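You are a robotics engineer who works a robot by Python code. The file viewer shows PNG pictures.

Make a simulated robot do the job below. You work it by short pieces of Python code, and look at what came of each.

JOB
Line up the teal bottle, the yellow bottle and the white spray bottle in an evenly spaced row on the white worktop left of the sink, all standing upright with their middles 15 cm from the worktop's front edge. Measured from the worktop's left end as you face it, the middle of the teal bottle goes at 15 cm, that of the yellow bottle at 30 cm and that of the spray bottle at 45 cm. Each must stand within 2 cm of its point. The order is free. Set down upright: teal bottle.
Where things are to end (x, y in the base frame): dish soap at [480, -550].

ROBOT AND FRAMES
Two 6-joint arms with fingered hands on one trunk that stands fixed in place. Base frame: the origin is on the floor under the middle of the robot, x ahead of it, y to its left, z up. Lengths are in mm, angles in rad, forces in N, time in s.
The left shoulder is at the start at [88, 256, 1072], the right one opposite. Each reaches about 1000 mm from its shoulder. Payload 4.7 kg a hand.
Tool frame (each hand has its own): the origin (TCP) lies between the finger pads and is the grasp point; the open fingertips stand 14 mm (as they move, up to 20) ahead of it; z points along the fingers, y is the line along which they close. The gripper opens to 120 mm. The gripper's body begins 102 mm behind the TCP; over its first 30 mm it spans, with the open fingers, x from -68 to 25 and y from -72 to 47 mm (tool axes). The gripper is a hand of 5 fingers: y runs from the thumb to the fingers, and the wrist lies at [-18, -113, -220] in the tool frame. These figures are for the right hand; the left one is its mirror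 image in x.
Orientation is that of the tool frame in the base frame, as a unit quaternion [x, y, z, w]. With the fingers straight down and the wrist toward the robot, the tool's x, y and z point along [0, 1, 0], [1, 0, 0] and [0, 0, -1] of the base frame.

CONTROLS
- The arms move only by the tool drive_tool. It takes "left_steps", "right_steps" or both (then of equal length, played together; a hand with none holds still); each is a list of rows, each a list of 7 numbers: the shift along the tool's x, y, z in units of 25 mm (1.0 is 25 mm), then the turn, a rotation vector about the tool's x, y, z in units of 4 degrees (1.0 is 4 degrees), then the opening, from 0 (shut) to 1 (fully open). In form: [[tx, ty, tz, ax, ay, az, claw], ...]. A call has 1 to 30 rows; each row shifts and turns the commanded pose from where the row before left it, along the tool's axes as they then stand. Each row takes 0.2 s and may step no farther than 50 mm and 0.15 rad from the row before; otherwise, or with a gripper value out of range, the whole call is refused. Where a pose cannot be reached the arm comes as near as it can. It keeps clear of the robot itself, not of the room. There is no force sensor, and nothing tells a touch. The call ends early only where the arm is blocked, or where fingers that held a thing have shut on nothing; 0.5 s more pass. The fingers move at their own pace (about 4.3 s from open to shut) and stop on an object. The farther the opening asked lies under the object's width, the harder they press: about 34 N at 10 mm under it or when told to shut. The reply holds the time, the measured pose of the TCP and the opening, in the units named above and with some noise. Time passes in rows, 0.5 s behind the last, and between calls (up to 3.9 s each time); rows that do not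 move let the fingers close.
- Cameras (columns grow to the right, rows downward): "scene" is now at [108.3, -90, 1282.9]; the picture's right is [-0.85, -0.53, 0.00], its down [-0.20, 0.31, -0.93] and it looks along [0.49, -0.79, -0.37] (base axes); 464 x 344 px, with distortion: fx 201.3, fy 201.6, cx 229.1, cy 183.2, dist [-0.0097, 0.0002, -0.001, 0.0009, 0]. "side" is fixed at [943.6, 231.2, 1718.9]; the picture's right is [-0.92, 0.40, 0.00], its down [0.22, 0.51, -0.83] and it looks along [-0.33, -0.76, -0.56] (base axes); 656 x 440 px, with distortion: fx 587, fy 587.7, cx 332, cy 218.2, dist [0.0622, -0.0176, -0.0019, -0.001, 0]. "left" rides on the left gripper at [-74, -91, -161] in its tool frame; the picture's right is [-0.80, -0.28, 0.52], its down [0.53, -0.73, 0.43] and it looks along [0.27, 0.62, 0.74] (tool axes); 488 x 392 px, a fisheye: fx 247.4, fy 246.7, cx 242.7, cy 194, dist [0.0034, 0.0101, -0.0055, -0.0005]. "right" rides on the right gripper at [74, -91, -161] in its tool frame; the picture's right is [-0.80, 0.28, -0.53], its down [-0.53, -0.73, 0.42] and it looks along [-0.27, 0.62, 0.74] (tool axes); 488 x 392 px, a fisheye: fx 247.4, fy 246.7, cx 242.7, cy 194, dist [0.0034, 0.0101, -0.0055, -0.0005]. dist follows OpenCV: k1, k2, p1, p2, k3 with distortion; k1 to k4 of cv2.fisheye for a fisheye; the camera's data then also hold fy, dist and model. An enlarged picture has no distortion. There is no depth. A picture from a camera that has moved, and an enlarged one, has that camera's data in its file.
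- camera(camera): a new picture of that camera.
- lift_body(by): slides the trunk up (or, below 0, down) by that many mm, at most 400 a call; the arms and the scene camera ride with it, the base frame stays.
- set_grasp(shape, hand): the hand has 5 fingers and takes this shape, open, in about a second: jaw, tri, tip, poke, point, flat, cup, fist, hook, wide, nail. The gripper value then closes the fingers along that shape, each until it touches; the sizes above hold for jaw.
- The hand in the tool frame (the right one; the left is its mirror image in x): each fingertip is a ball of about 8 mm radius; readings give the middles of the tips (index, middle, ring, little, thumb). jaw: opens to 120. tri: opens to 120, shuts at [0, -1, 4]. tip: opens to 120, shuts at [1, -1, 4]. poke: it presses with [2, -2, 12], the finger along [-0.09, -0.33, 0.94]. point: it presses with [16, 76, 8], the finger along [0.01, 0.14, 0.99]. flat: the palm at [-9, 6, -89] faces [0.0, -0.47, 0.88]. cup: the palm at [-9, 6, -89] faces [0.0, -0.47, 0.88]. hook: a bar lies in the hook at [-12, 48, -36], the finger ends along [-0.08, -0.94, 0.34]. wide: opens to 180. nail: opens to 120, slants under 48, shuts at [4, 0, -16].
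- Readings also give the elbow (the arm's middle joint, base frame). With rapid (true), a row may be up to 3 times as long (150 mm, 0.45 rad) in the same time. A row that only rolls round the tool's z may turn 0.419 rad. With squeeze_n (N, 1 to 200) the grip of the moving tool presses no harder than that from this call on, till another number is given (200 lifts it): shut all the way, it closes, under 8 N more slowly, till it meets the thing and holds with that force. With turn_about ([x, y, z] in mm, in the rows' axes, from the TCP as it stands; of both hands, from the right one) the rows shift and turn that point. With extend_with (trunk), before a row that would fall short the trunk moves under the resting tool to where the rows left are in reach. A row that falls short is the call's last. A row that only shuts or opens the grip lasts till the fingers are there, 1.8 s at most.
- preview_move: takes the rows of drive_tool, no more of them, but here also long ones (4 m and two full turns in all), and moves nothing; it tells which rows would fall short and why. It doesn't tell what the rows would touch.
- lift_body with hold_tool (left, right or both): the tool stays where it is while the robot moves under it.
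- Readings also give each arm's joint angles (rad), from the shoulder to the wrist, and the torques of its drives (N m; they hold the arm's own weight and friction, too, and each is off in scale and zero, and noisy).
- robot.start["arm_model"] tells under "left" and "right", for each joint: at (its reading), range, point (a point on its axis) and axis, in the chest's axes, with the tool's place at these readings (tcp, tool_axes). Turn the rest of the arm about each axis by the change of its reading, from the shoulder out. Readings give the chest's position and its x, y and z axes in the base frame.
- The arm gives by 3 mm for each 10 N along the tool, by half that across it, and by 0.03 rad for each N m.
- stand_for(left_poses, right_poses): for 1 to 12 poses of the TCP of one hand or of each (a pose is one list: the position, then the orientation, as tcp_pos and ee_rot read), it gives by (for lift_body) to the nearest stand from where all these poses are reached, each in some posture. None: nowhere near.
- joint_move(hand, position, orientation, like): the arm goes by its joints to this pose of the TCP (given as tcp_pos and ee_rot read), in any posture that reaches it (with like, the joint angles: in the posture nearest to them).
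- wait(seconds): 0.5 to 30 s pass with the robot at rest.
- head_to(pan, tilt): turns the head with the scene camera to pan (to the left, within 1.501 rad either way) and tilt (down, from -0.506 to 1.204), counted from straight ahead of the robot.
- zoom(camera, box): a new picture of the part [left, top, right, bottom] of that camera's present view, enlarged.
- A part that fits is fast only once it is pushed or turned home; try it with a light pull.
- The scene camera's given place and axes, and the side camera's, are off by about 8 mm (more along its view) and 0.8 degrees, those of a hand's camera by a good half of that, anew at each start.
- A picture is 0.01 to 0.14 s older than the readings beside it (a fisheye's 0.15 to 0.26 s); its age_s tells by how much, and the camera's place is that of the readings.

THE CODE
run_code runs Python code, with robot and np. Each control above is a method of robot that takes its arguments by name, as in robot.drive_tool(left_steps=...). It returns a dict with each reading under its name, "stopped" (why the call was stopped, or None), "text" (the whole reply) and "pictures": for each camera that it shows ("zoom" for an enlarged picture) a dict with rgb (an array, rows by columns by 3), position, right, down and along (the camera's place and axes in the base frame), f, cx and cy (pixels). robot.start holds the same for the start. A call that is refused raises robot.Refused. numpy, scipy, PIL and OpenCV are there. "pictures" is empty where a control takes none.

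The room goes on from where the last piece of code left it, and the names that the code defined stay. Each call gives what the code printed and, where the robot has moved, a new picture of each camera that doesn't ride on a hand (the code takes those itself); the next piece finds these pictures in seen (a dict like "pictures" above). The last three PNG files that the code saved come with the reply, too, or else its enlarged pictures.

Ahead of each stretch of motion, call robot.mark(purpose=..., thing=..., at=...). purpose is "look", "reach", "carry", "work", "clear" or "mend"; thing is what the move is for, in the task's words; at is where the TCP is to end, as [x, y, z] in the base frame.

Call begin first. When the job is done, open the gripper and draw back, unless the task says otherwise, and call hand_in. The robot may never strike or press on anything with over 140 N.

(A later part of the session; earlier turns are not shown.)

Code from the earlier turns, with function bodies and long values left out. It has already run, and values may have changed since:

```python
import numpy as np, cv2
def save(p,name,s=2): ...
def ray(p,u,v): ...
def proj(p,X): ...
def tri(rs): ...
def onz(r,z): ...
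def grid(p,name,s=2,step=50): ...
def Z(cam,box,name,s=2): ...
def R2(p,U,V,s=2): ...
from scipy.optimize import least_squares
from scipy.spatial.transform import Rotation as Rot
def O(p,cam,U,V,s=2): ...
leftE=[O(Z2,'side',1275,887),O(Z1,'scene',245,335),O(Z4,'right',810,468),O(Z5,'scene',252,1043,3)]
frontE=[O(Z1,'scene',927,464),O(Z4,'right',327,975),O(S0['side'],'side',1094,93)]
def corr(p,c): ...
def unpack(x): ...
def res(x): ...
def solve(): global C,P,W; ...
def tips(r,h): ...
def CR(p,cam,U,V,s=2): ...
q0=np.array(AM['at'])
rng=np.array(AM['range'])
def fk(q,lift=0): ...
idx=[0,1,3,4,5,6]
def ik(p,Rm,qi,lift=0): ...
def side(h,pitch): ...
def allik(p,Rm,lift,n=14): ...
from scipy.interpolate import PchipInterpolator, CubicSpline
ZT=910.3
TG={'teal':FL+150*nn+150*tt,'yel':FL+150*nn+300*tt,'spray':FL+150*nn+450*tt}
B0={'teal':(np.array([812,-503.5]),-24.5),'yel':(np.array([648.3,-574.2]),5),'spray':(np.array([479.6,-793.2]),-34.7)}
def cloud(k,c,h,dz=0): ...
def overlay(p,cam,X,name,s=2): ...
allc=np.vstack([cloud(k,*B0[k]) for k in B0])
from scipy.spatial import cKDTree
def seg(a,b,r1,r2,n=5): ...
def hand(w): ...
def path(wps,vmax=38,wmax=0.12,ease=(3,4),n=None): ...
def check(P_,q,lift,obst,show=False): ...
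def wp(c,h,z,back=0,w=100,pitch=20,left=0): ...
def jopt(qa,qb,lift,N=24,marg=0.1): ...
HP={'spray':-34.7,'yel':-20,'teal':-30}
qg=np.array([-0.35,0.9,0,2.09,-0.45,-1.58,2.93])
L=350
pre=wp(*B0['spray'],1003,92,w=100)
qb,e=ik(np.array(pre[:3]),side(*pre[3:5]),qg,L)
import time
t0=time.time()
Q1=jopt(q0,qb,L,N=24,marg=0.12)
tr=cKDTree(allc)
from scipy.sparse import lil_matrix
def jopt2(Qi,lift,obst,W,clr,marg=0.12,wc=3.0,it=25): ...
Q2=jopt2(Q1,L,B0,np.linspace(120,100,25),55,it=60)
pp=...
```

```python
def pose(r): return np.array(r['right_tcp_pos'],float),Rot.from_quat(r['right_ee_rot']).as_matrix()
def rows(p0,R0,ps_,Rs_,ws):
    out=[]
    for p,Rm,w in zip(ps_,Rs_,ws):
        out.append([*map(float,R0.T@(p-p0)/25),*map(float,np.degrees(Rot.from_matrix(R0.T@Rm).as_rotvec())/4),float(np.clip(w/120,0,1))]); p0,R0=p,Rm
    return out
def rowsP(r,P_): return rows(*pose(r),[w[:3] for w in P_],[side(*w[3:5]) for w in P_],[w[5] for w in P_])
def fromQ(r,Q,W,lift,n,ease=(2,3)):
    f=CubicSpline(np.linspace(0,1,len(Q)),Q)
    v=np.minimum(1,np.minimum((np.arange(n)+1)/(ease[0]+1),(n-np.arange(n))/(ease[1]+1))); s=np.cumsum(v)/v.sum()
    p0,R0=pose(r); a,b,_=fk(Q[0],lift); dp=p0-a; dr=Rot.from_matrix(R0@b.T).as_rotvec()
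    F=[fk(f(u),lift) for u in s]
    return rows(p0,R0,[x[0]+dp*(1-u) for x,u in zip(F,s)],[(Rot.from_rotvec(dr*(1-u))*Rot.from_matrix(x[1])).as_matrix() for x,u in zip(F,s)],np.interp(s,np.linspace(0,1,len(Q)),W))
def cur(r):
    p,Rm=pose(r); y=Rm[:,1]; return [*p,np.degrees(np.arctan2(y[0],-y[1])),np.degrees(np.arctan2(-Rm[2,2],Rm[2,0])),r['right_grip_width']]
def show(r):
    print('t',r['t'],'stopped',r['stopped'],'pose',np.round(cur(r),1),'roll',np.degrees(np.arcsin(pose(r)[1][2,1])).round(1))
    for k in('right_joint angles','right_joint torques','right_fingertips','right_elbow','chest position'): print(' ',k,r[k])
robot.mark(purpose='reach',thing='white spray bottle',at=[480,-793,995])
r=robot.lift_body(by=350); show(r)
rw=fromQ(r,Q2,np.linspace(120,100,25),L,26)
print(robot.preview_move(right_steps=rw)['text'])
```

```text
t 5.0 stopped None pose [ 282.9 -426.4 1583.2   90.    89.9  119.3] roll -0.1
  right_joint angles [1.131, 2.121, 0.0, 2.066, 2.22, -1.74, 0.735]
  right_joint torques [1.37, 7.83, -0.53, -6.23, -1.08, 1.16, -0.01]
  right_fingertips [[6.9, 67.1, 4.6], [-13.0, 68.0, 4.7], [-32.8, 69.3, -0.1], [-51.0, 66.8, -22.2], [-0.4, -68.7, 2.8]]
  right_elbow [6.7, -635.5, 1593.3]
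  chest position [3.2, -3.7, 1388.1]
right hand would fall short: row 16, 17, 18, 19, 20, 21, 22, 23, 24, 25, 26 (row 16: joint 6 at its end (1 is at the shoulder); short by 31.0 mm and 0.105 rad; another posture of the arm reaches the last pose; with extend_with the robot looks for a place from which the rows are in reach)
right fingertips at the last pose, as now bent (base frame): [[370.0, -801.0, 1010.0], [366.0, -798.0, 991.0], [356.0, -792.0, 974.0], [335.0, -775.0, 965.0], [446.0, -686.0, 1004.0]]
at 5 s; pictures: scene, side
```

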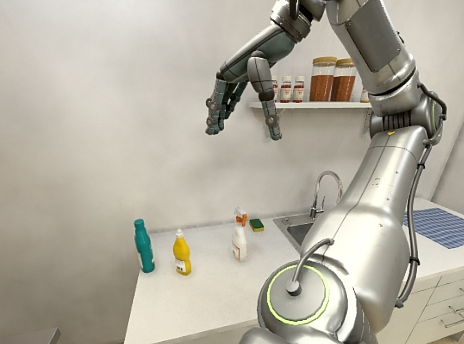

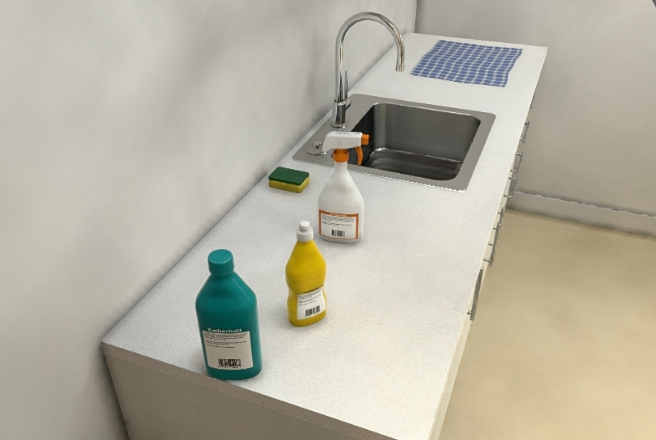

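```python
for kn in(12,):
    for q in np.linspace(q0,Q2[kn],7):
        p,Rm,J=fk(q,L); H=hand(120); X=H[:,:3]@Rm.T+p
        print(p.round(),J[3].round(),round((tr.query(X)[0]-H[:,3]).min()))
def jdet(q):
    p,Rm,_=fk(q,L); Jm=[]
    for i in idx:
        d=q.copy(); d[i]+=1e-4; a,b,_=fk(d,L); Jm.append(np.r_[(a-p)/1000,Rot.from_matrix(b@Rm.T).as_rotvec()]/1e-4)
    return np.linalg.det(Jm)
print([round(jdet(q),3) for q in Q2])
Z14=Z('side',[330,280,520,440],'z14.png')
```

```text
[ 280. -424. 1586.] [   8. -635. 1594.] 497
[ 340. -452. 1539.] [  49. -646. 1585.] 425
[ 390. -480. 1484.] [  84. -657. 1565.] 356
[ 428. -505. 1425.] [ 112. -667. 1535.] 290
[ 454. -529. 1364.] [ 129. -677. 1497.] 227
[ 467. -548. 1304.] [ 134. -685. 1455.] 170
[ 468. -565. 1248.] [ 126. -690. 1410.] 120
[np.float64(0.008), np.float64(0.006), np.float64(0.004), np.float64(0.003), np.float64(0.002), np.float64(0.0), np.float64(-0.001), np.float64(-0.002), np.float64(-0.003), np.float64(-0.004), np.float64(-0.005), np.float64(-0.006), np.float64(-0.007), np.float64(-0.008), np.float64(-0.01), np.float64(-0.011), np.float64(-0.013), np.float64(-0.014), np.float64(-0.016), np.float64(-0.019), np.float64(-0.022), np.float64(-0.025), np.float64(-0.03), np.float64(-0.036), np.float64(-0.042)]
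z14.png (444, 656, 3) 1641.6 69.2 -172.1
at 5 s; pictures: z14.png
```

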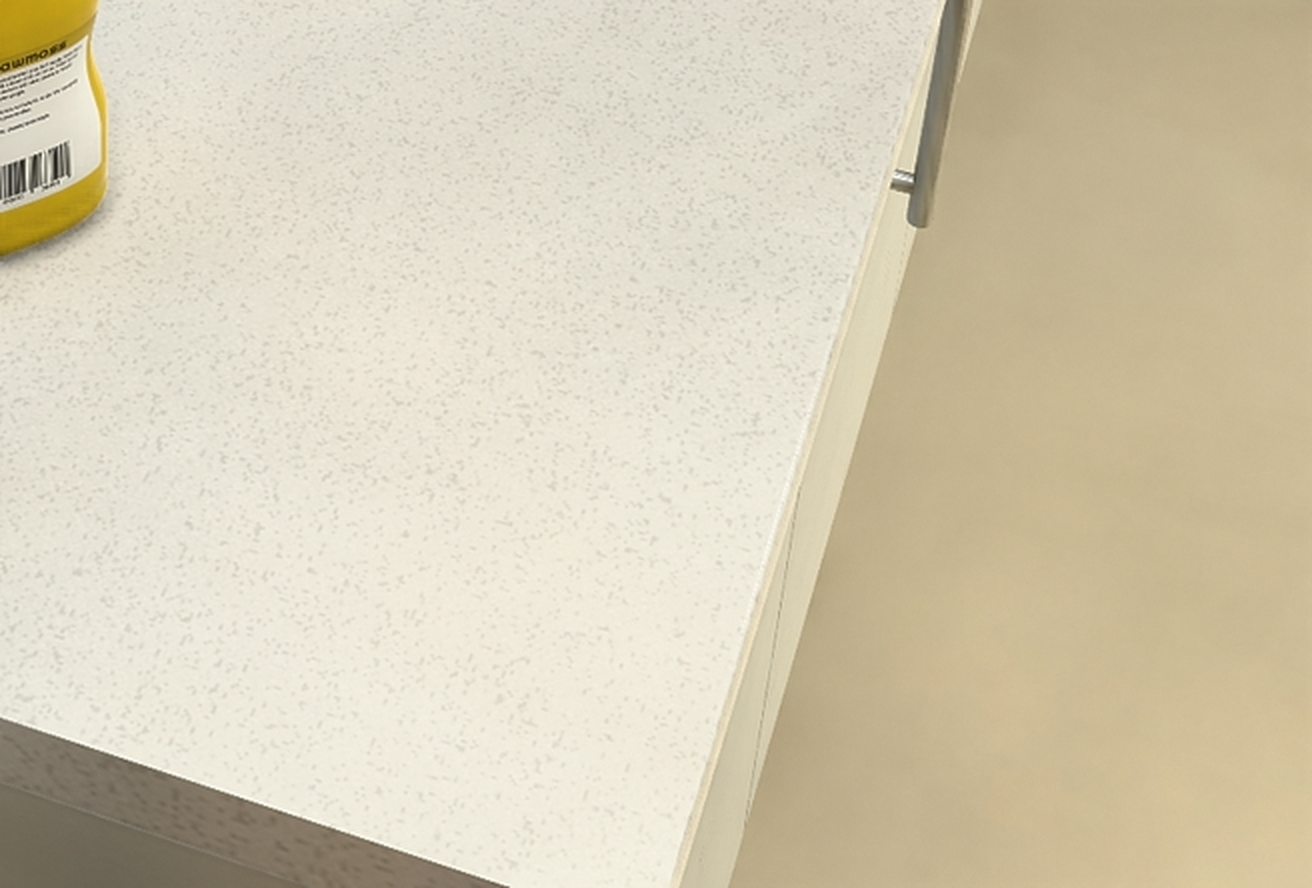

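```python
frontE+= [O(Z14,'side',669,887),O(Z14,'side',890,180)]; leftE+=[O(Z14,'side',0,716),O(Z14,'side',508,887)]
import io,contextlib
with contextlib.redirect_stdout(io.StringIO()): solve()
print(W.round(3))
p,Rm,_=fk(Q2[12],L)
robot.mark(purpose='reach',thing='white spray bottle',at=[480,-793,995])
r=robot.joint_move(hand='right',position=[float(x) for x in p],orientation=[float(x) for x in Rot.from_matrix(Rm).as_quat()],like=[float(x) for x in Q2[12]]); show(r)
print(Q2[12].round(3))
rw=fromQ(r,Q2[12:],np.linspace(120,100,13),L,14)
print(robot.preview_move(right_steps=rw)['text'])
```

```text
[ 585.708 -231.094  910.818   -0.785  617.672]
t 9.7 stopped None pose [ 467.1 -566.5 1248.4   20.7   77.   119.4] roll 6.2
  right_joint angles [0.176, 1.637, 0.0, 2.412, 0.963, -1.806, 2.047]
  right_joint torques [9.03, 20.87, -0.67, -0.71, -1.51, -0.14, 0.09]
  right_fingertips [[6.9, 67.1, 4.6], [-13.0, 68.0, 4.7], [-32.8, 69.3, -0.1], [-51.0, 66.8, -22.2], [-0.4, -68.7, 2.8]]
  right_elbow [124.0, -693.1, 1425.3]
  chest position [3.8, -3.9, 1387.2]
[ 0.183  1.603  0.     2.393  0.939 -1.824  2.014]
every row is in reach
right fingertips at the last pose, as now bent (base frame): [[371.0, -800.0, 1009.0], [366.0, -797.0, 990.0], [356.0, -791.0, 973.0], [335.0, -774.0, 964.0], [446.0, -685.0, 1003.0]]
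at 10 s; pictures: scene, side
```

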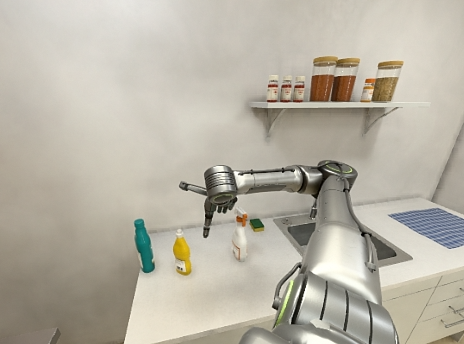

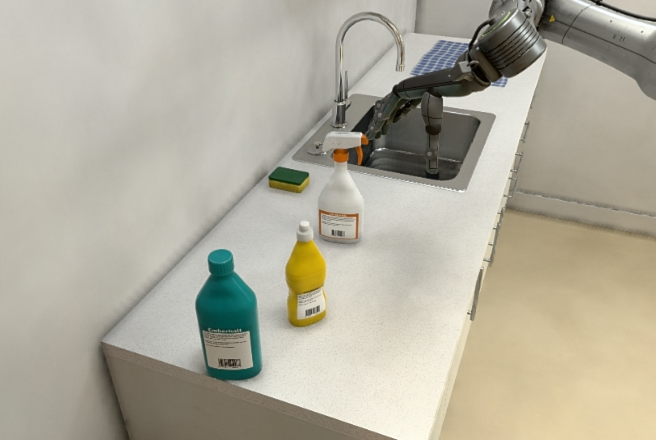

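```python
Ha=robot.camera(camera='right')['pictures']['right']; overlay(Ha,'right',allc[::3],'h0.png',2)
robot.mark(purpose='reach',thing='white spray bottle',at=[480,-793,995])
r=robot.drive_tool(right_steps=rw); show(r)
Hb=robot.camera(camera='right')['pictures']['right']; overlay(Hb,'right',allc[::3],'h1.png',2)
```

```text
t 13.8 stopped None pose [ 404.2 -740.8 1004.5  -34.8   20.   102.5] roll 0.2
  right_joint angles [-0.337, 0.778, 0.0, 1.988, -0.559, -1.471, 2.92]
  right_joint torques [2.54, 17.5, -0.43, 6.37, -2.02, -0.05, -0.12]
  right_fingertips [[6.9, 60.9, 5.1], [-13.7, 57.7, 4.1], [-33.3, 58.3, -0.5], [-49.9, 58.7, -19.3], [-0.3, -57.8, 3.8]]
  right_elbow [-33.2, -562.8, 1094.9]
  chest position [3.7, -2.1, 1387.0]
at 14 s; pictures: scene, side, h0.png, h1.png
```

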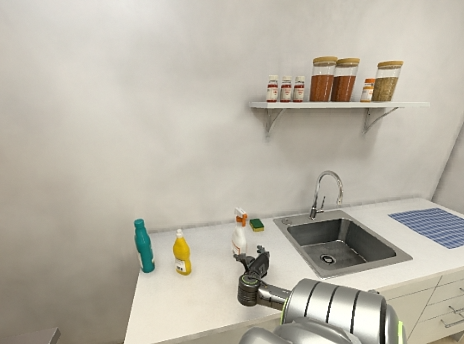

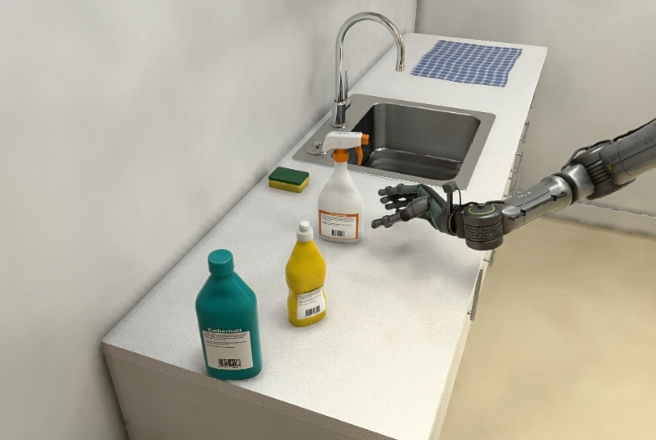

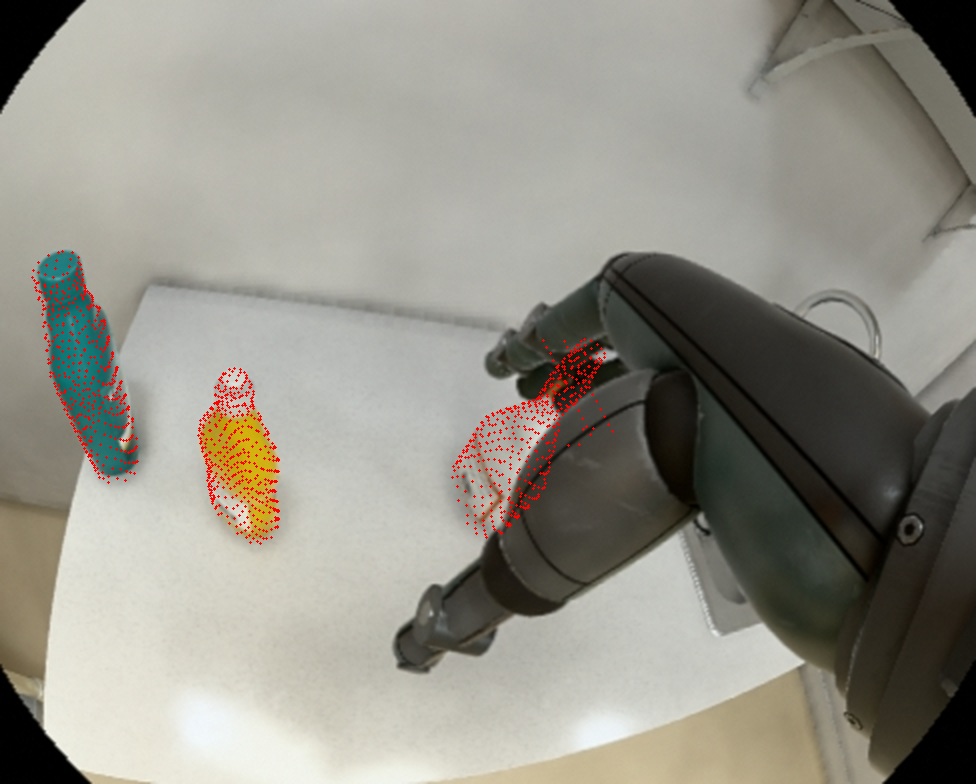

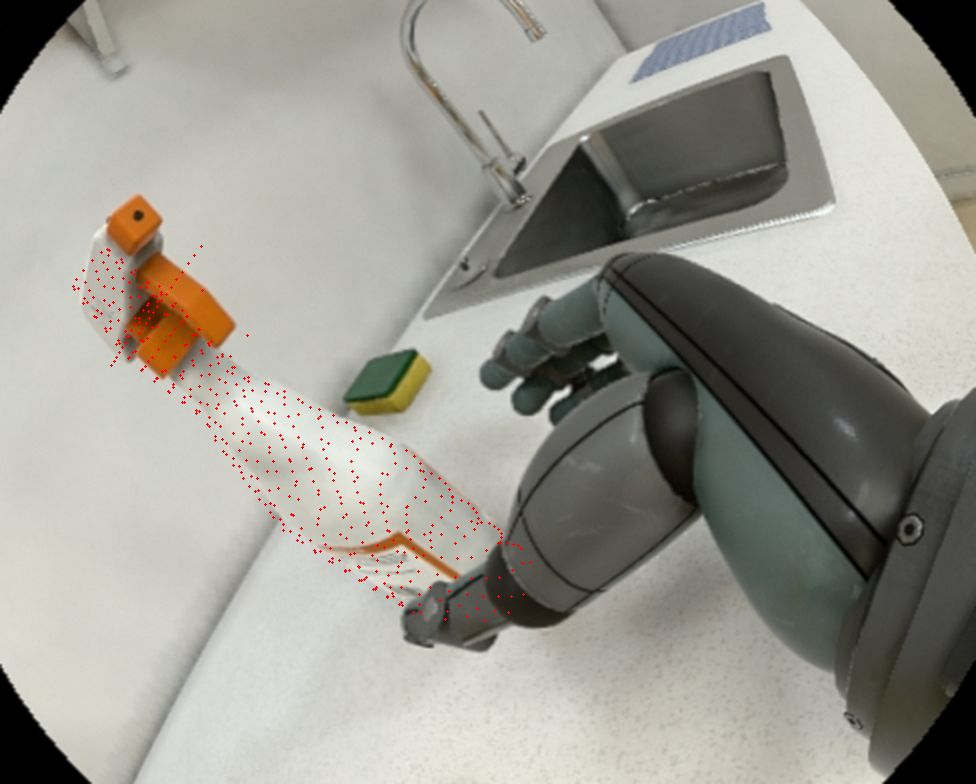

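```python
for k,uv in(('noz',(138,215)),('sl_tr',(400,533))):
    o,d=CR(Hb,'right',*uv); v=P[k]-o; e=-(v-d*(v@d)); print(k,e.round(1)); assert np.linalg.norm(e)<6
Pg=path([cur(r),wp(*B0['spray'],995,1,w=84)],vmax=20,ease=(1,3))
rw=rowsP(r,Pg)+[[0,0,0,0,0,0,0.0]]
pv=robot.preview_move(right_steps=rw)['text']; print(pv); assert 'every row' in pv
robot.mark(purpose='reach',thing='white spray bottle',at=[479,-793,995])
r=robot.drive_tool(right_steps=rw,squeeze_n=28); show(r)
Hc=robot.camera(camera='right')['pictures']['right']; overlay(Hc,'right',allc[::3],'h1.png',2)
Zs=Z('side',[295,120,395,250],'zs.png',2)
```

```text
noz [-1.2 -0.5  0.1]
sl_tr [-0.6 -2.1  2.2]
every row is in reach
right fingertips at the last pose, as now bent (base frame): [[451.0, -846.0, 1000.0], [447.0, -840.0, 981.0], [437.0, -834.0, 964.0], [417.0, -821.0, 953.0], [515.0, -747.0, 993.0]]
t 18.2 stopped None pose [ 480.3 -793.   994.8  -34.7   20.    48.2] roll 0.3
  right_joint angles [-0.155, 0.803, 0.0, 1.73, -0.51, -1.347, 2.904]
  right_joint torques [5.33, 19.31, -0.62, 5.91, -1.98, -0.19, -0.08]
  right_fingertips [[6.8, 34.9, 5.3], [-12.0, 35.5, 4.2], [-32.8, 35.0, -0.4], [-50.6, 31.7, -15.0], [0.7, -32.9, 3.1]]
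  right_elbow [38.6, -573.7, 1088.7]
  chest position [4.7, -3.0, 1387.8]
zs.png (444, 656, 3) 2009.7 283.4 334.8
at 18 s; pictures: scene, side, h1.png, zs.png
```

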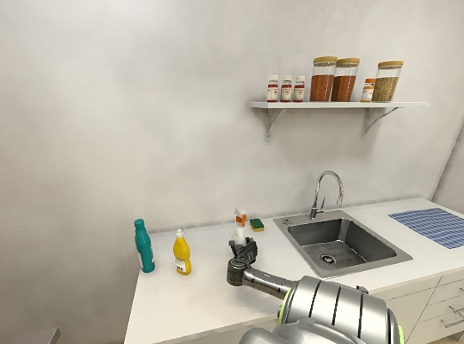

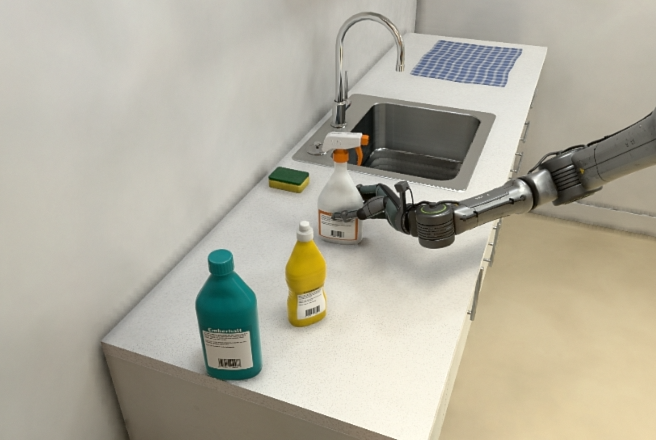

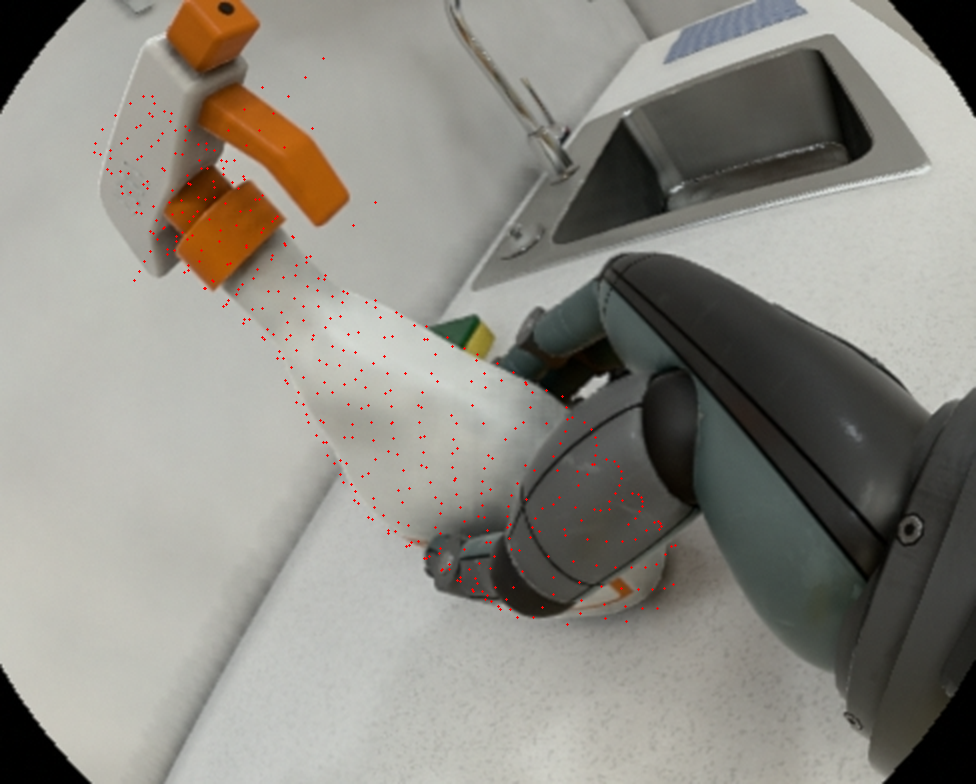

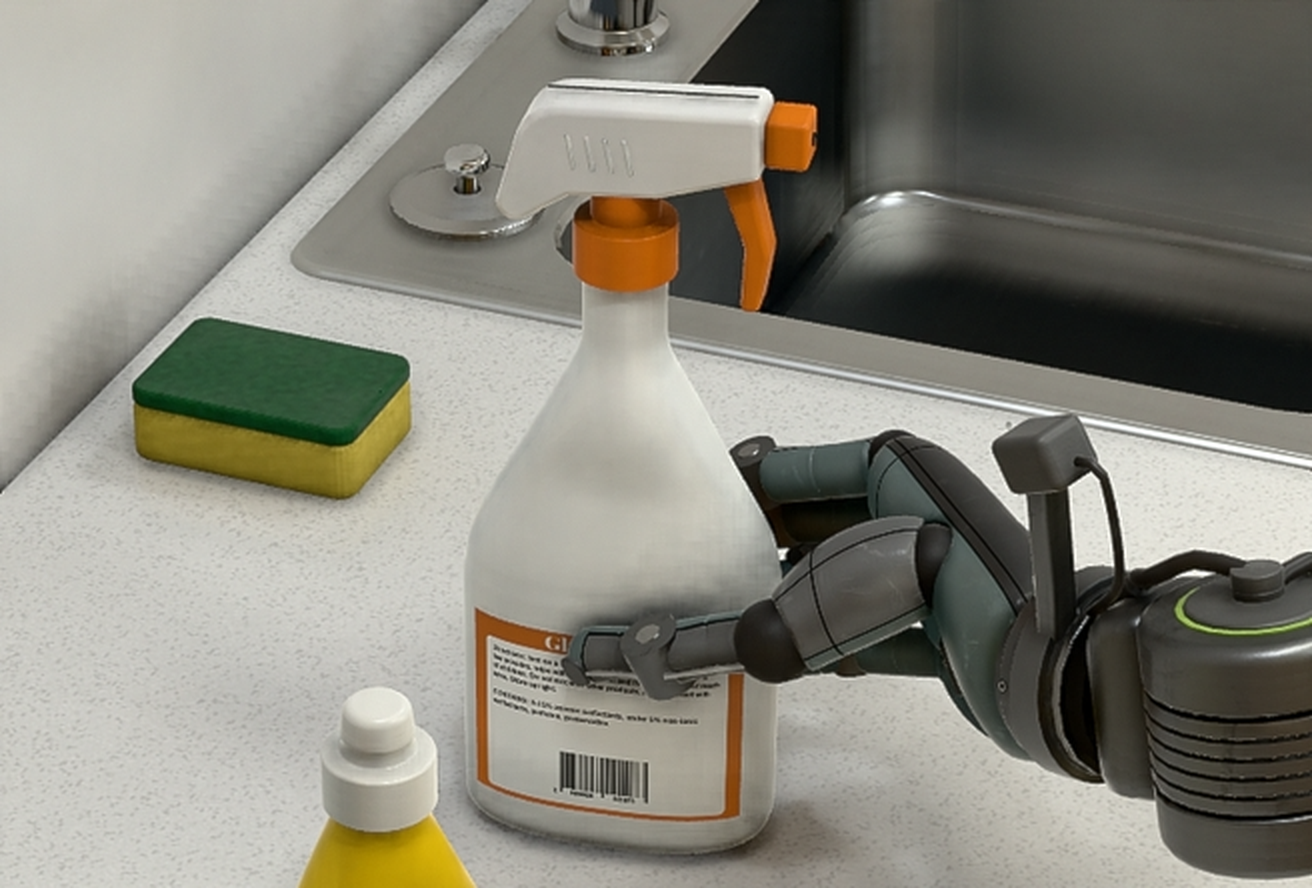

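```python
def carry(r,k,hgt=28,hover=7,vmax=24,mid=None):
    c=cur(r); dh=HP[k]-B0[k][1]
    off=Rot.from_euler('z',dh,degrees=True).as_matrix()[:2,:2]@(np.array(c[:2])-B0[k][0]); e=TG[k]+off; s=np.array(c[:2]); u=(e-s)/np.linalg.norm(e-s)
    w=[[*s,c[2],c[3],c[4],0],[*(s+u*1),c[2]+hgt*.55,c[3],c[4],0],[*(s+u*30),c[2]+hgt,c[3]+dh*.1,c[4],0]]
    if mid is not None: w.append([*mid[:2],c[2]+hgt,mid[2],c[4],0])
    w+=[[*(e-u*25),c[2]+hgt*.9,c[3]+dh*.92,c[4],0],[*e,c[2]+hover,c[3]+dh,c[4],0]]
    return path(w,vmax=vmax,ease=(3,4)),[*e,c[2],c[3]+dh,c[4],0]
Pc,place=carry(r,'spray')
check([[*w[:5],50] for w in Pc],np.array(r['right_joint angles']),L,{k:B0[k] for k in('yel','teal')})
rw=rowsP(r,Pc); pv=robot.preview_move(right_steps=rw)['text']; print(pv); assert 'every row' in pv
robot.mark(purpose='carry',thing='white spray bottle',at=[float(round(x)) for x in place[:3]])
r=robot.drive_tool(right_steps=rw); show(r); print(np.round(place,1))
cl=cloud('spray',TG['spray'],HP['spray'],7)
Hd=robot.camera(camera='right')['pictures']['right']; overlay(Hd,'right',cl[::3],'h1.png',2)
Zs=Z('side',[350,150,470,290],'zs.png',2); overlay(Zs,'side',cl[::3],'zs.png',2)
```

```text
n 12 err 0.0 {'yel': 180, 'teal': 339, 'top': 41} qmin [-0.38  0.56  0.    1.72 -0.74 -1.56  2.77] qmax [-0.15  0.84  0.    2.15 -0.47 -1.35  2.9 ] dq 0.07
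every row is in reach
right fingertips at the last pose, as now bent (base frame): [[359.0, -687.0, 1006.0], [353.0, -683.0, 988.0], [344.0, -677.0, 970.0], [329.0, -663.0, 958.0], [395.0, -629.0, 1001.0]]
t 21.1 stopped None pose [ 373.  -654.8 1002.5  -34.8   19.8   48.2] roll -0.1
  right_joint angles [-0.387, 0.55, 0.0, 2.171, -0.752, -1.518, 2.766]
  right_joint torques [2.1, 14.36, -0.72, 10.75, -4.08, 0.83, 0.31]
  right_fingertips [[6.1, 36.0, 5.1], [-14.9, 35.6, 4.2], [-32.8, 35.0, -0.4], [-50.6, 31.7, -15.0], [1.2, -34.0, 2.9]]
  right_elbow [-63.6, -483.9, 1045.0]
  chest position [4.3, -3.3, 1387.7]
[ 374.7 -655.1  994.8  -34.7   20.     0. ]
zs.png (444, 656, 3) 1863.9 80.9 215.9
at 21 s; pictures: scene, side, h1.png, zs.png
```

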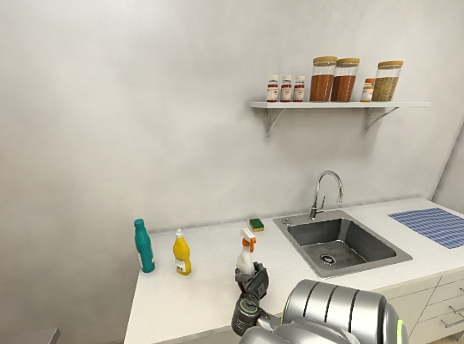

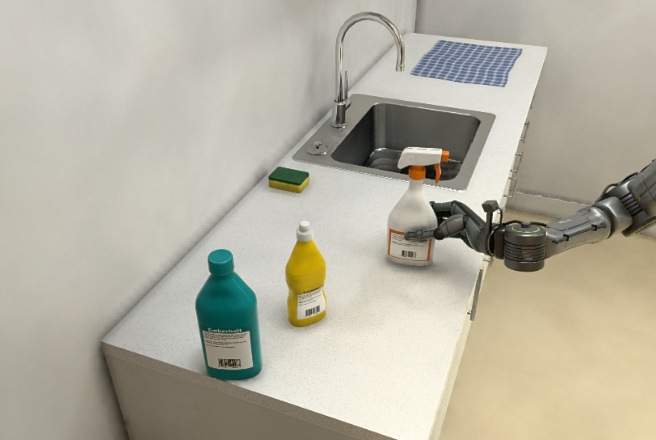

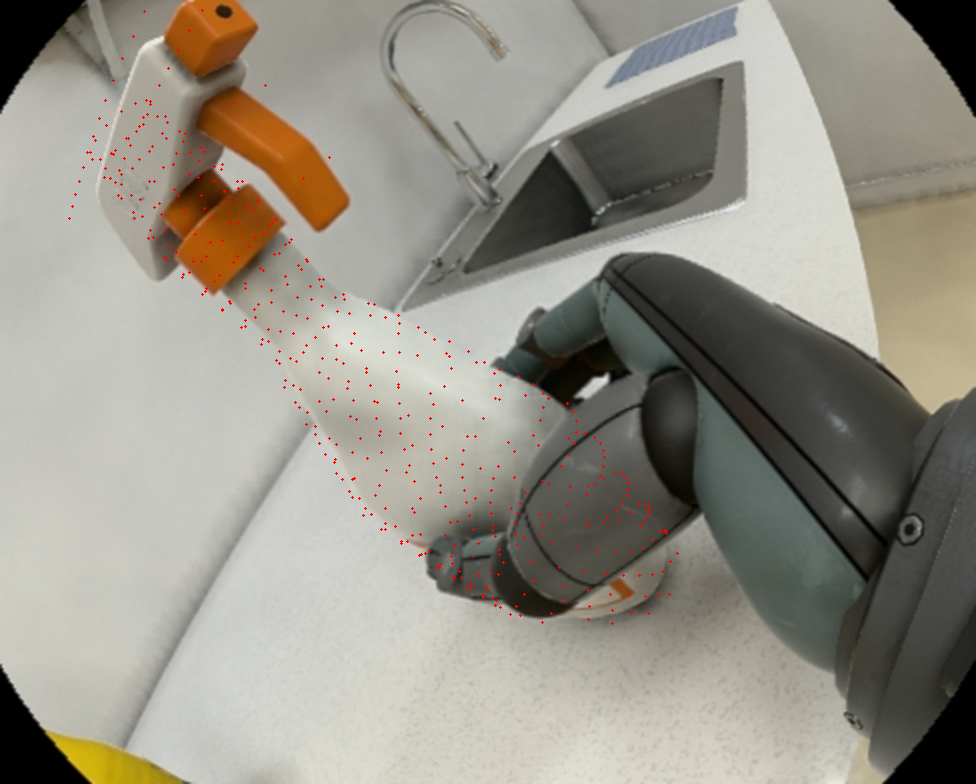

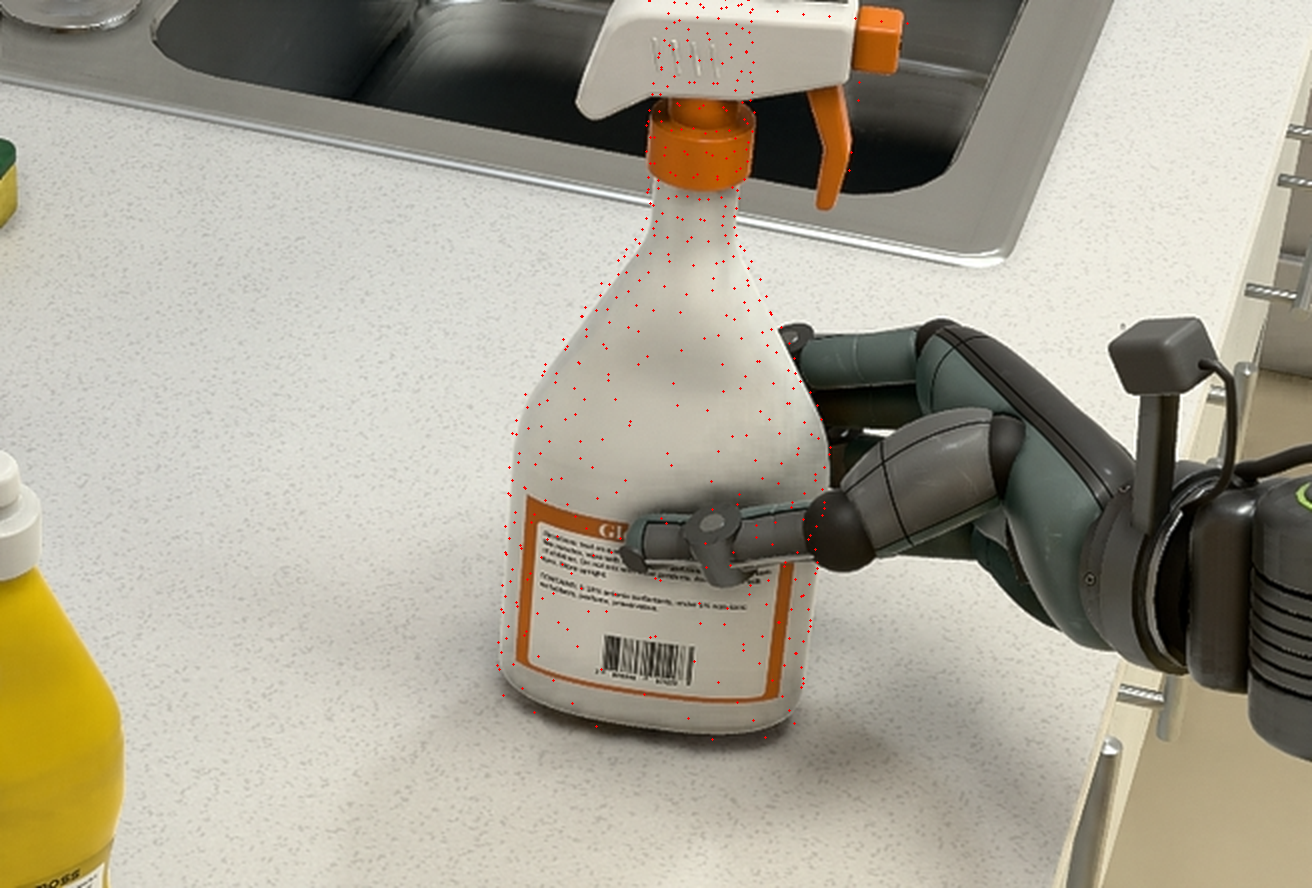

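```python
def setdown(r,place,dz=-0.6):
    e=list(place); e[2]+=dz; c=cur(r); c[5]=0
    return rowsP(r,path([c,e],n=3,ease=(0,2)))
robot.mark(purpose='carry',thing='white spray bottle',at=[float(round(x)) for x in place[:3]])
r=robot.drive_tool(right_steps=setdown(r,place)); show(r)
assert r['stopped'] is None and abs(cur(r)[2]-place[2])<2.5
robot.mark(purpose='clear',thing='white spray bottle',at=[float(round(x)) for x in place[:3]])
r=robot.drive_tool(right_steps=[[0,0,0,0,0,0,90/120]]); show(r)
Zs=Z('side',[350,135,470,280],'zs.png',2); overlay(Zs,'side',cloud('spray',TG['spray'],HP['spray'])[::3],'zs.png',2)
def copt(Pi,obst,clr,wc=2.0):
    Pi=np.array(Pi); N=len(Pi)-1; trees=[cKDTree(cloud(k,*v)) for k,v in obst.items()]; Hs=[hand(w) for w in Pi[:,5]]; cl=[clr[k] for k in obst]
    def PP(x):
        p=Pi.copy(); p[1:-1][:,[0,1,3]]=x.reshape(-1,3); return p
    def f(x):
        p=PP(x); S=p[:,[0,1,3]]*[1,1,5]; c=[]
        for i,w in enumerate(p):
            X=Hs[i][:,:3]@side(*w[3:5]).T+w[:3]
            c.append([wc*np.linalg.norm(np.maximum(0,cl[j]-(t.query(X,distance_upper_bound=120)[0]-Hs[i][:,3])),4) for j,t in enumerate(trees)])
        return np.c_[np.vstack([np.diff(S,axis=0),0*S[:1]]),np.vstack([0*S[:1],2.5*np.diff(S,2,axis=0),0*S[:1]]),c].ravel()
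    m=6+len(trees); sp=lil_matrix(((N+1)*m,(N-1)*3),dtype=int)
    for i in range(1,N): sp[(i-1)*m:(i+2)*m,(i-1)*3:i*3]=1
    return PP(least_squares(f,Pi[1:-1][:,[0,1,3]].ravel(),jac_sparsity=sp,max_nfev=80).x)
b=dict(B0); b['spray']=(TG['spray'],HP['spray']); c=cur(r); c[5]=90
Pi=np.vstack([c,path([c,wp(*b['spray'],997,85,w=90),[345,-545,1003,-26,20,88],[420,-520,1005,-15,20,86],[500,-545,1008,-3,20,86],wp(*B0['yel'],1010,72,w=86)],16,ease=(0,0))])
Po=copt(Pi,b,{'spray':27,'yel':25,'teal':30},wc=1.0)
Pt=path(Po,vmax=24,ease=(2,2))
q=check(Pt,np.array(r['right_joint angles']),L,b,True)
print(robot.preview_move(right_steps=rowsP(r,Pt))['text'])
```

```text
t 22.3 stopped None pose [ 373.8 -654.7  995.5  -34.7   20.    47.8] roll 0.0
  right_joint angles [-0.384, 0.541, 0.0, 2.15, -0.756, -1.501, 2.77]
  right_joint torques [-0.37, 12.29, -0.73, 8.39, -2.0, 0.09, -0.03]
  right_fingertips [[6.6, 35.2, 4.8], [-12.8, 34.9, 3.6], [-32.8, 35.0, -0.4], [-52.9, 32.4, -15.2], [-0.1, -33.2, 3.4]]
  right_elbow [-65.1, -478.8, 1039.0]
  chest position [3.3, -3.4, 1387.3]
t 24.1 stopped None pose [ 375.6 -655.   994.3  -34.7   20.2   91.1] roll -0.3
  right_joint angles [-0.384, 0.541, 0.0, 2.147, -0.752, -1.501, 2.773]
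  right_joint torques [0.55, 12.17, -0.95, 8.34, -2.1, 0.32, -0.12]
  right_fingertips [[7.1, 53.4, 5.1], [-13.0, 53.8, 3.5], [-33.0, 54.2, 0.4], [-50.2, 56.1, -16.4], [0.0, -54.5, 3.9]]
  right_elbow [-65.1, -478.8, 1039.0]
  chest position [2.9, -3.3, 1387.2]
zs.png (444, 656, 3) 1800.6 89.4 254.3
[ 369. -651.  994.  -34.   20.   90.] [-0.39  0.54  0.    2.15 -0.76 -1.49  2.77] 0.0 [ -68. -478. 1041.] {'teal': 367, 'yel': 202, 'spray': 13, 'top': 34}
[ 355. -643.  995.  -34.   20.   90.] [-0.43  0.52  0.    2.18 -0.78 -1.48  2.77] 0.0 [ -83. -469. 1042.] {'teal': 378, 'yel': 215, 'spray': 14, 'top': 34}
[ 336. -629.  995.  -33.   20.   90.] [-0.48  0.48  0.    2.22 -0.81 -1.45  2.77] 0.0 [-106. -453. 1044.] {'teal': 394, 'yel': 234, 'spray': 18, 'top': 34}
[ 320. -611.  996.  -32.   20.   90.] [-0.53  0.43  0.    2.26 -0.85 -1.41  2.75] 0.0 [-127. -431. 1043.] {'teal': 407, 'yel': 250, 'spray': 21, 'top': 35}
[ 313. -589.  997.  -30.   20.   90.] [-0.56  0.36  0.    2.3  -0.89 -1.35  2.7 ] 0.0 [-140. -401. 1038.] {'teal': 412, 'yel': 260, 'spray': 23, 'top': 36}
[ 316. -565.  999.  -28.   20.   89.] [-0.57  0.29  0.    2.32 -0.93 -1.29  2.64] 0.0 [-144. -371. 1029.] {'teal': 409, 'yel': 262, 'spray': 24, 'top': 39}
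[ 330. -546. 1002.  -26.   20.   88.] [-0.55  0.23  0.    2.34 -0.94 -1.24  2.58] 0.0 [-138. -349. 1020.] {'teal': 397, 'yel': 255, 'spray': 23, 'top': 41}
[ 349. -533. 1003.  -23.   20.   88.] [-0.52  0.21  0.    2.34 -0.93 -1.2   2.53] 0.0 [-126. -340. 1012.] {'teal': 380, 'yel': 242, 'spray': 22, 'top': 43}
[ 372. -526. 1004.  -20.   20.   87.] [-0.49  0.21  0.    2.32 -0.9  -1.18  2.49] 0.0 [-111. -345. 1006.] {'teal': 360, 'yel': 226, 'spray': 27, 'top': 43}
[ 396. -525. 1005.  -18.   20.   86.] [-0.45  0.24  0.    2.3  -0.86 -1.16  2.47] 0.0 [ -94. -358. 1002.] {'teal': 339, 'yel': 207, 'spray': 29, 'top': 44}
[ 420. -526. 1005.  -15.   20.   86.] [-0.41  0.28  0.    2.27 -0.82 -1.15  2.46] 0.0 [ -78. -377. 1001.] {'teal': 317, 'yel': 188, 'spray': 25, 'top': 45}
[ 443. -530. 1006.  -12.   20.   86.] [-0.37  0.33  0.    2.24 -0.76 -1.14  2.46] 0.0 [ -62. -400. 1003.] {'teal': 296, 'yel': 162, 'spray': 26, 'top': 45}
[ 466. -537. 1007.   -9.   20.   86.] [-0.34  0.39  0.    2.21 -0.7  -1.11  2.46] 0.0 [ -47. -425. 1008.] {'teal': 276, 'yel': 137, 'spray': 31, 'top': 46}
[ 488. -545. 1008.   -6.   20.   86.] [-0.3   0.45  0.    2.17 -0.64 -1.08  2.47] 0.0 [ -32. -449. 1015.] {'teal': 256, 'yel': 114, 'spray': 37, 'top': 47}
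[ 510. -553. 1008.   -4.   20.   86.] [-0.27  0.51  0.    2.12 -0.58 -1.04  2.48] 0.0 [ -17. -472. 1023.] {'teal': 236, 'yel': 90, 'spray': 38, 'top': 48}
[ 533. -562. 1009.   -1.   20.   86.] [-0.24  0.56  0.    2.07 -0.53 -0.99  2.49] 0.0 [  -2. -492. 1032.] {'teal': 217, 'yel': 69, 'spray': 40, 'top': 48}
[ 555. -571. 1010.    2.   20.   86.] [-0.21  0.61  0.    2.01 -0.47 -0.93  2.49] 0.0 [  14. -510. 1041.] {'teal': 198, 'yel': 51, 'spray': 43, 'top': 49}
[ 569. -577. 1010.    4.   20.   86.] [-0.18  0.64  0.    1.97 -0.44 -0.89  2.49] 0.0 [  24. -520. 1047.] {'teal': 186, 'yel': 42, 'spray': 48, 'top': 49}
[ 577. -580. 1010.    5.   20.   86.] [-0.17  0.65  0.    1.95 -0.42 -0.86  2.48] 0.0 [  29. -525. 1050.] {'teal': 180, 'yel': 39, 'spray': 49, 'top': 49}
n 19 err 0.0 {'teal': 180, 'yel': 39, 'spray': 13, 'top': 34} qmin [-0.57  0.21  0.    1.95 -0.94 -1.49  2.46] qmax [-0.17  0.65  0.    2.34 -0.42 -0.86  2.77] dq 0.07
every row is in reach
right fingertips at the last pose, as now bent (base frame): [[588.0, -633.0, 1014.0], [580.0, -634.0, 996.0], [569.0, -635.0, 978.0], [548.0, -639.0, 967.0], [575.0, -525.0, 1008.0]]
at 24 s; pictures: scene, side, zs.png
```

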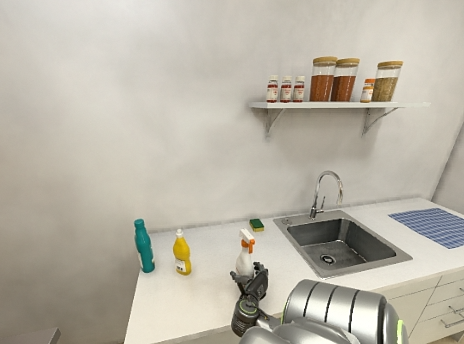

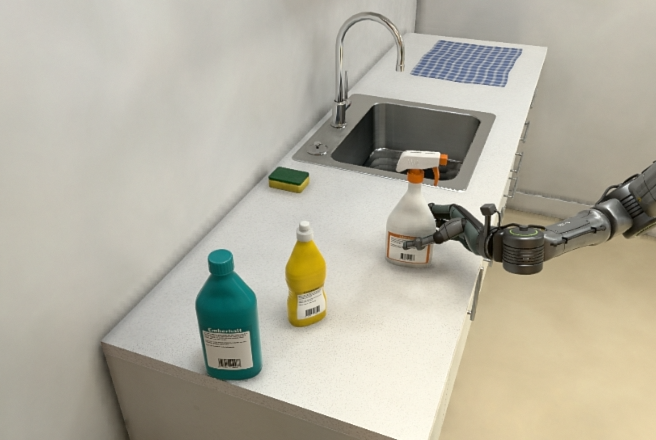

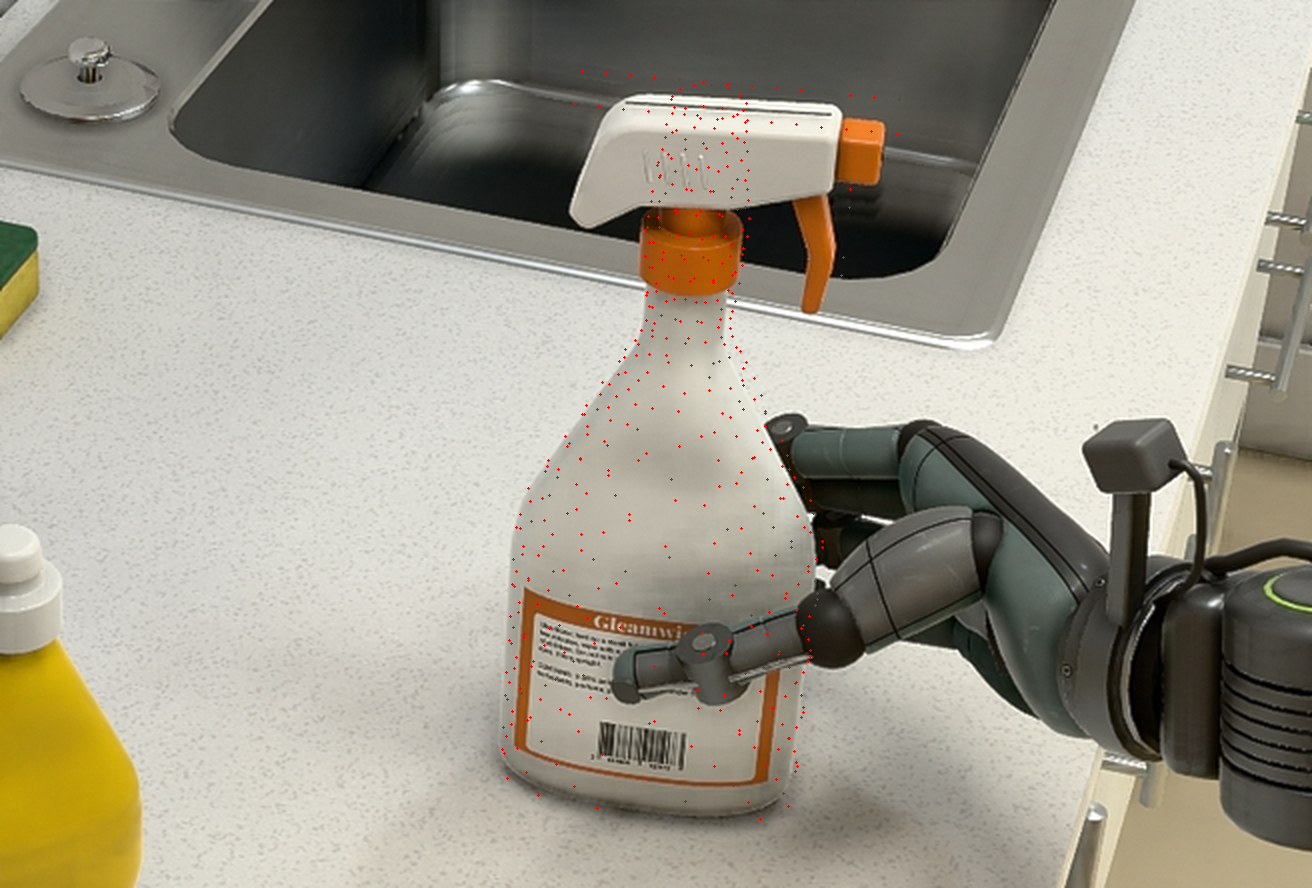

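```python
robot.mark(purpose='reach',thing='yellow bottle',at=[648,-574,1010])
r=robot.drive_tool(right_steps=rowsP(r,Pt)); show(r)
allc=np.vstack([cloud(k,*b[k]) for k in b])
Hb=robot.camera(camera='right')['pictures']['right']; overlay(Hb,'right',np.vstack([cloud(k,*b[k]) for k in('yel','teal')])[::3],'h1.png',2)
Zs=Z('side',[250,130,520,370],'zs.png',2); overlay(Zs,'side',allc[::3],'zs.png',2)
```

```text
t 28.6 stopped None pose [ 575.4 -581.8 1010.5    5.2   20.1   87.1] roll 0.1
  right_joint angles [-0.183, 0.653, 0.0, 1.972, -0.421, -0.873, 2.48]
  right_joint torques [6.12, 14.81, -0.61, 8.36, -1.54, 0.92, -0.13]
  right_fingertips [[6.8, 50.8, 4.5], [-13.2, 52.9, 4.7], [-32.6, 52.1, -0.5], [-51.0, 53.9, -16.2], [0.4, -52.9, 3.2]]
  right_elbow [23.4, -525.2, 1048.7]
  chest position [3.7, -3.3, 1387.3]
zs.png (444, 656, 3) 1089.8 230.3 162.9
at 29 s; pictures: scene, side, h1.png, zs.png
```

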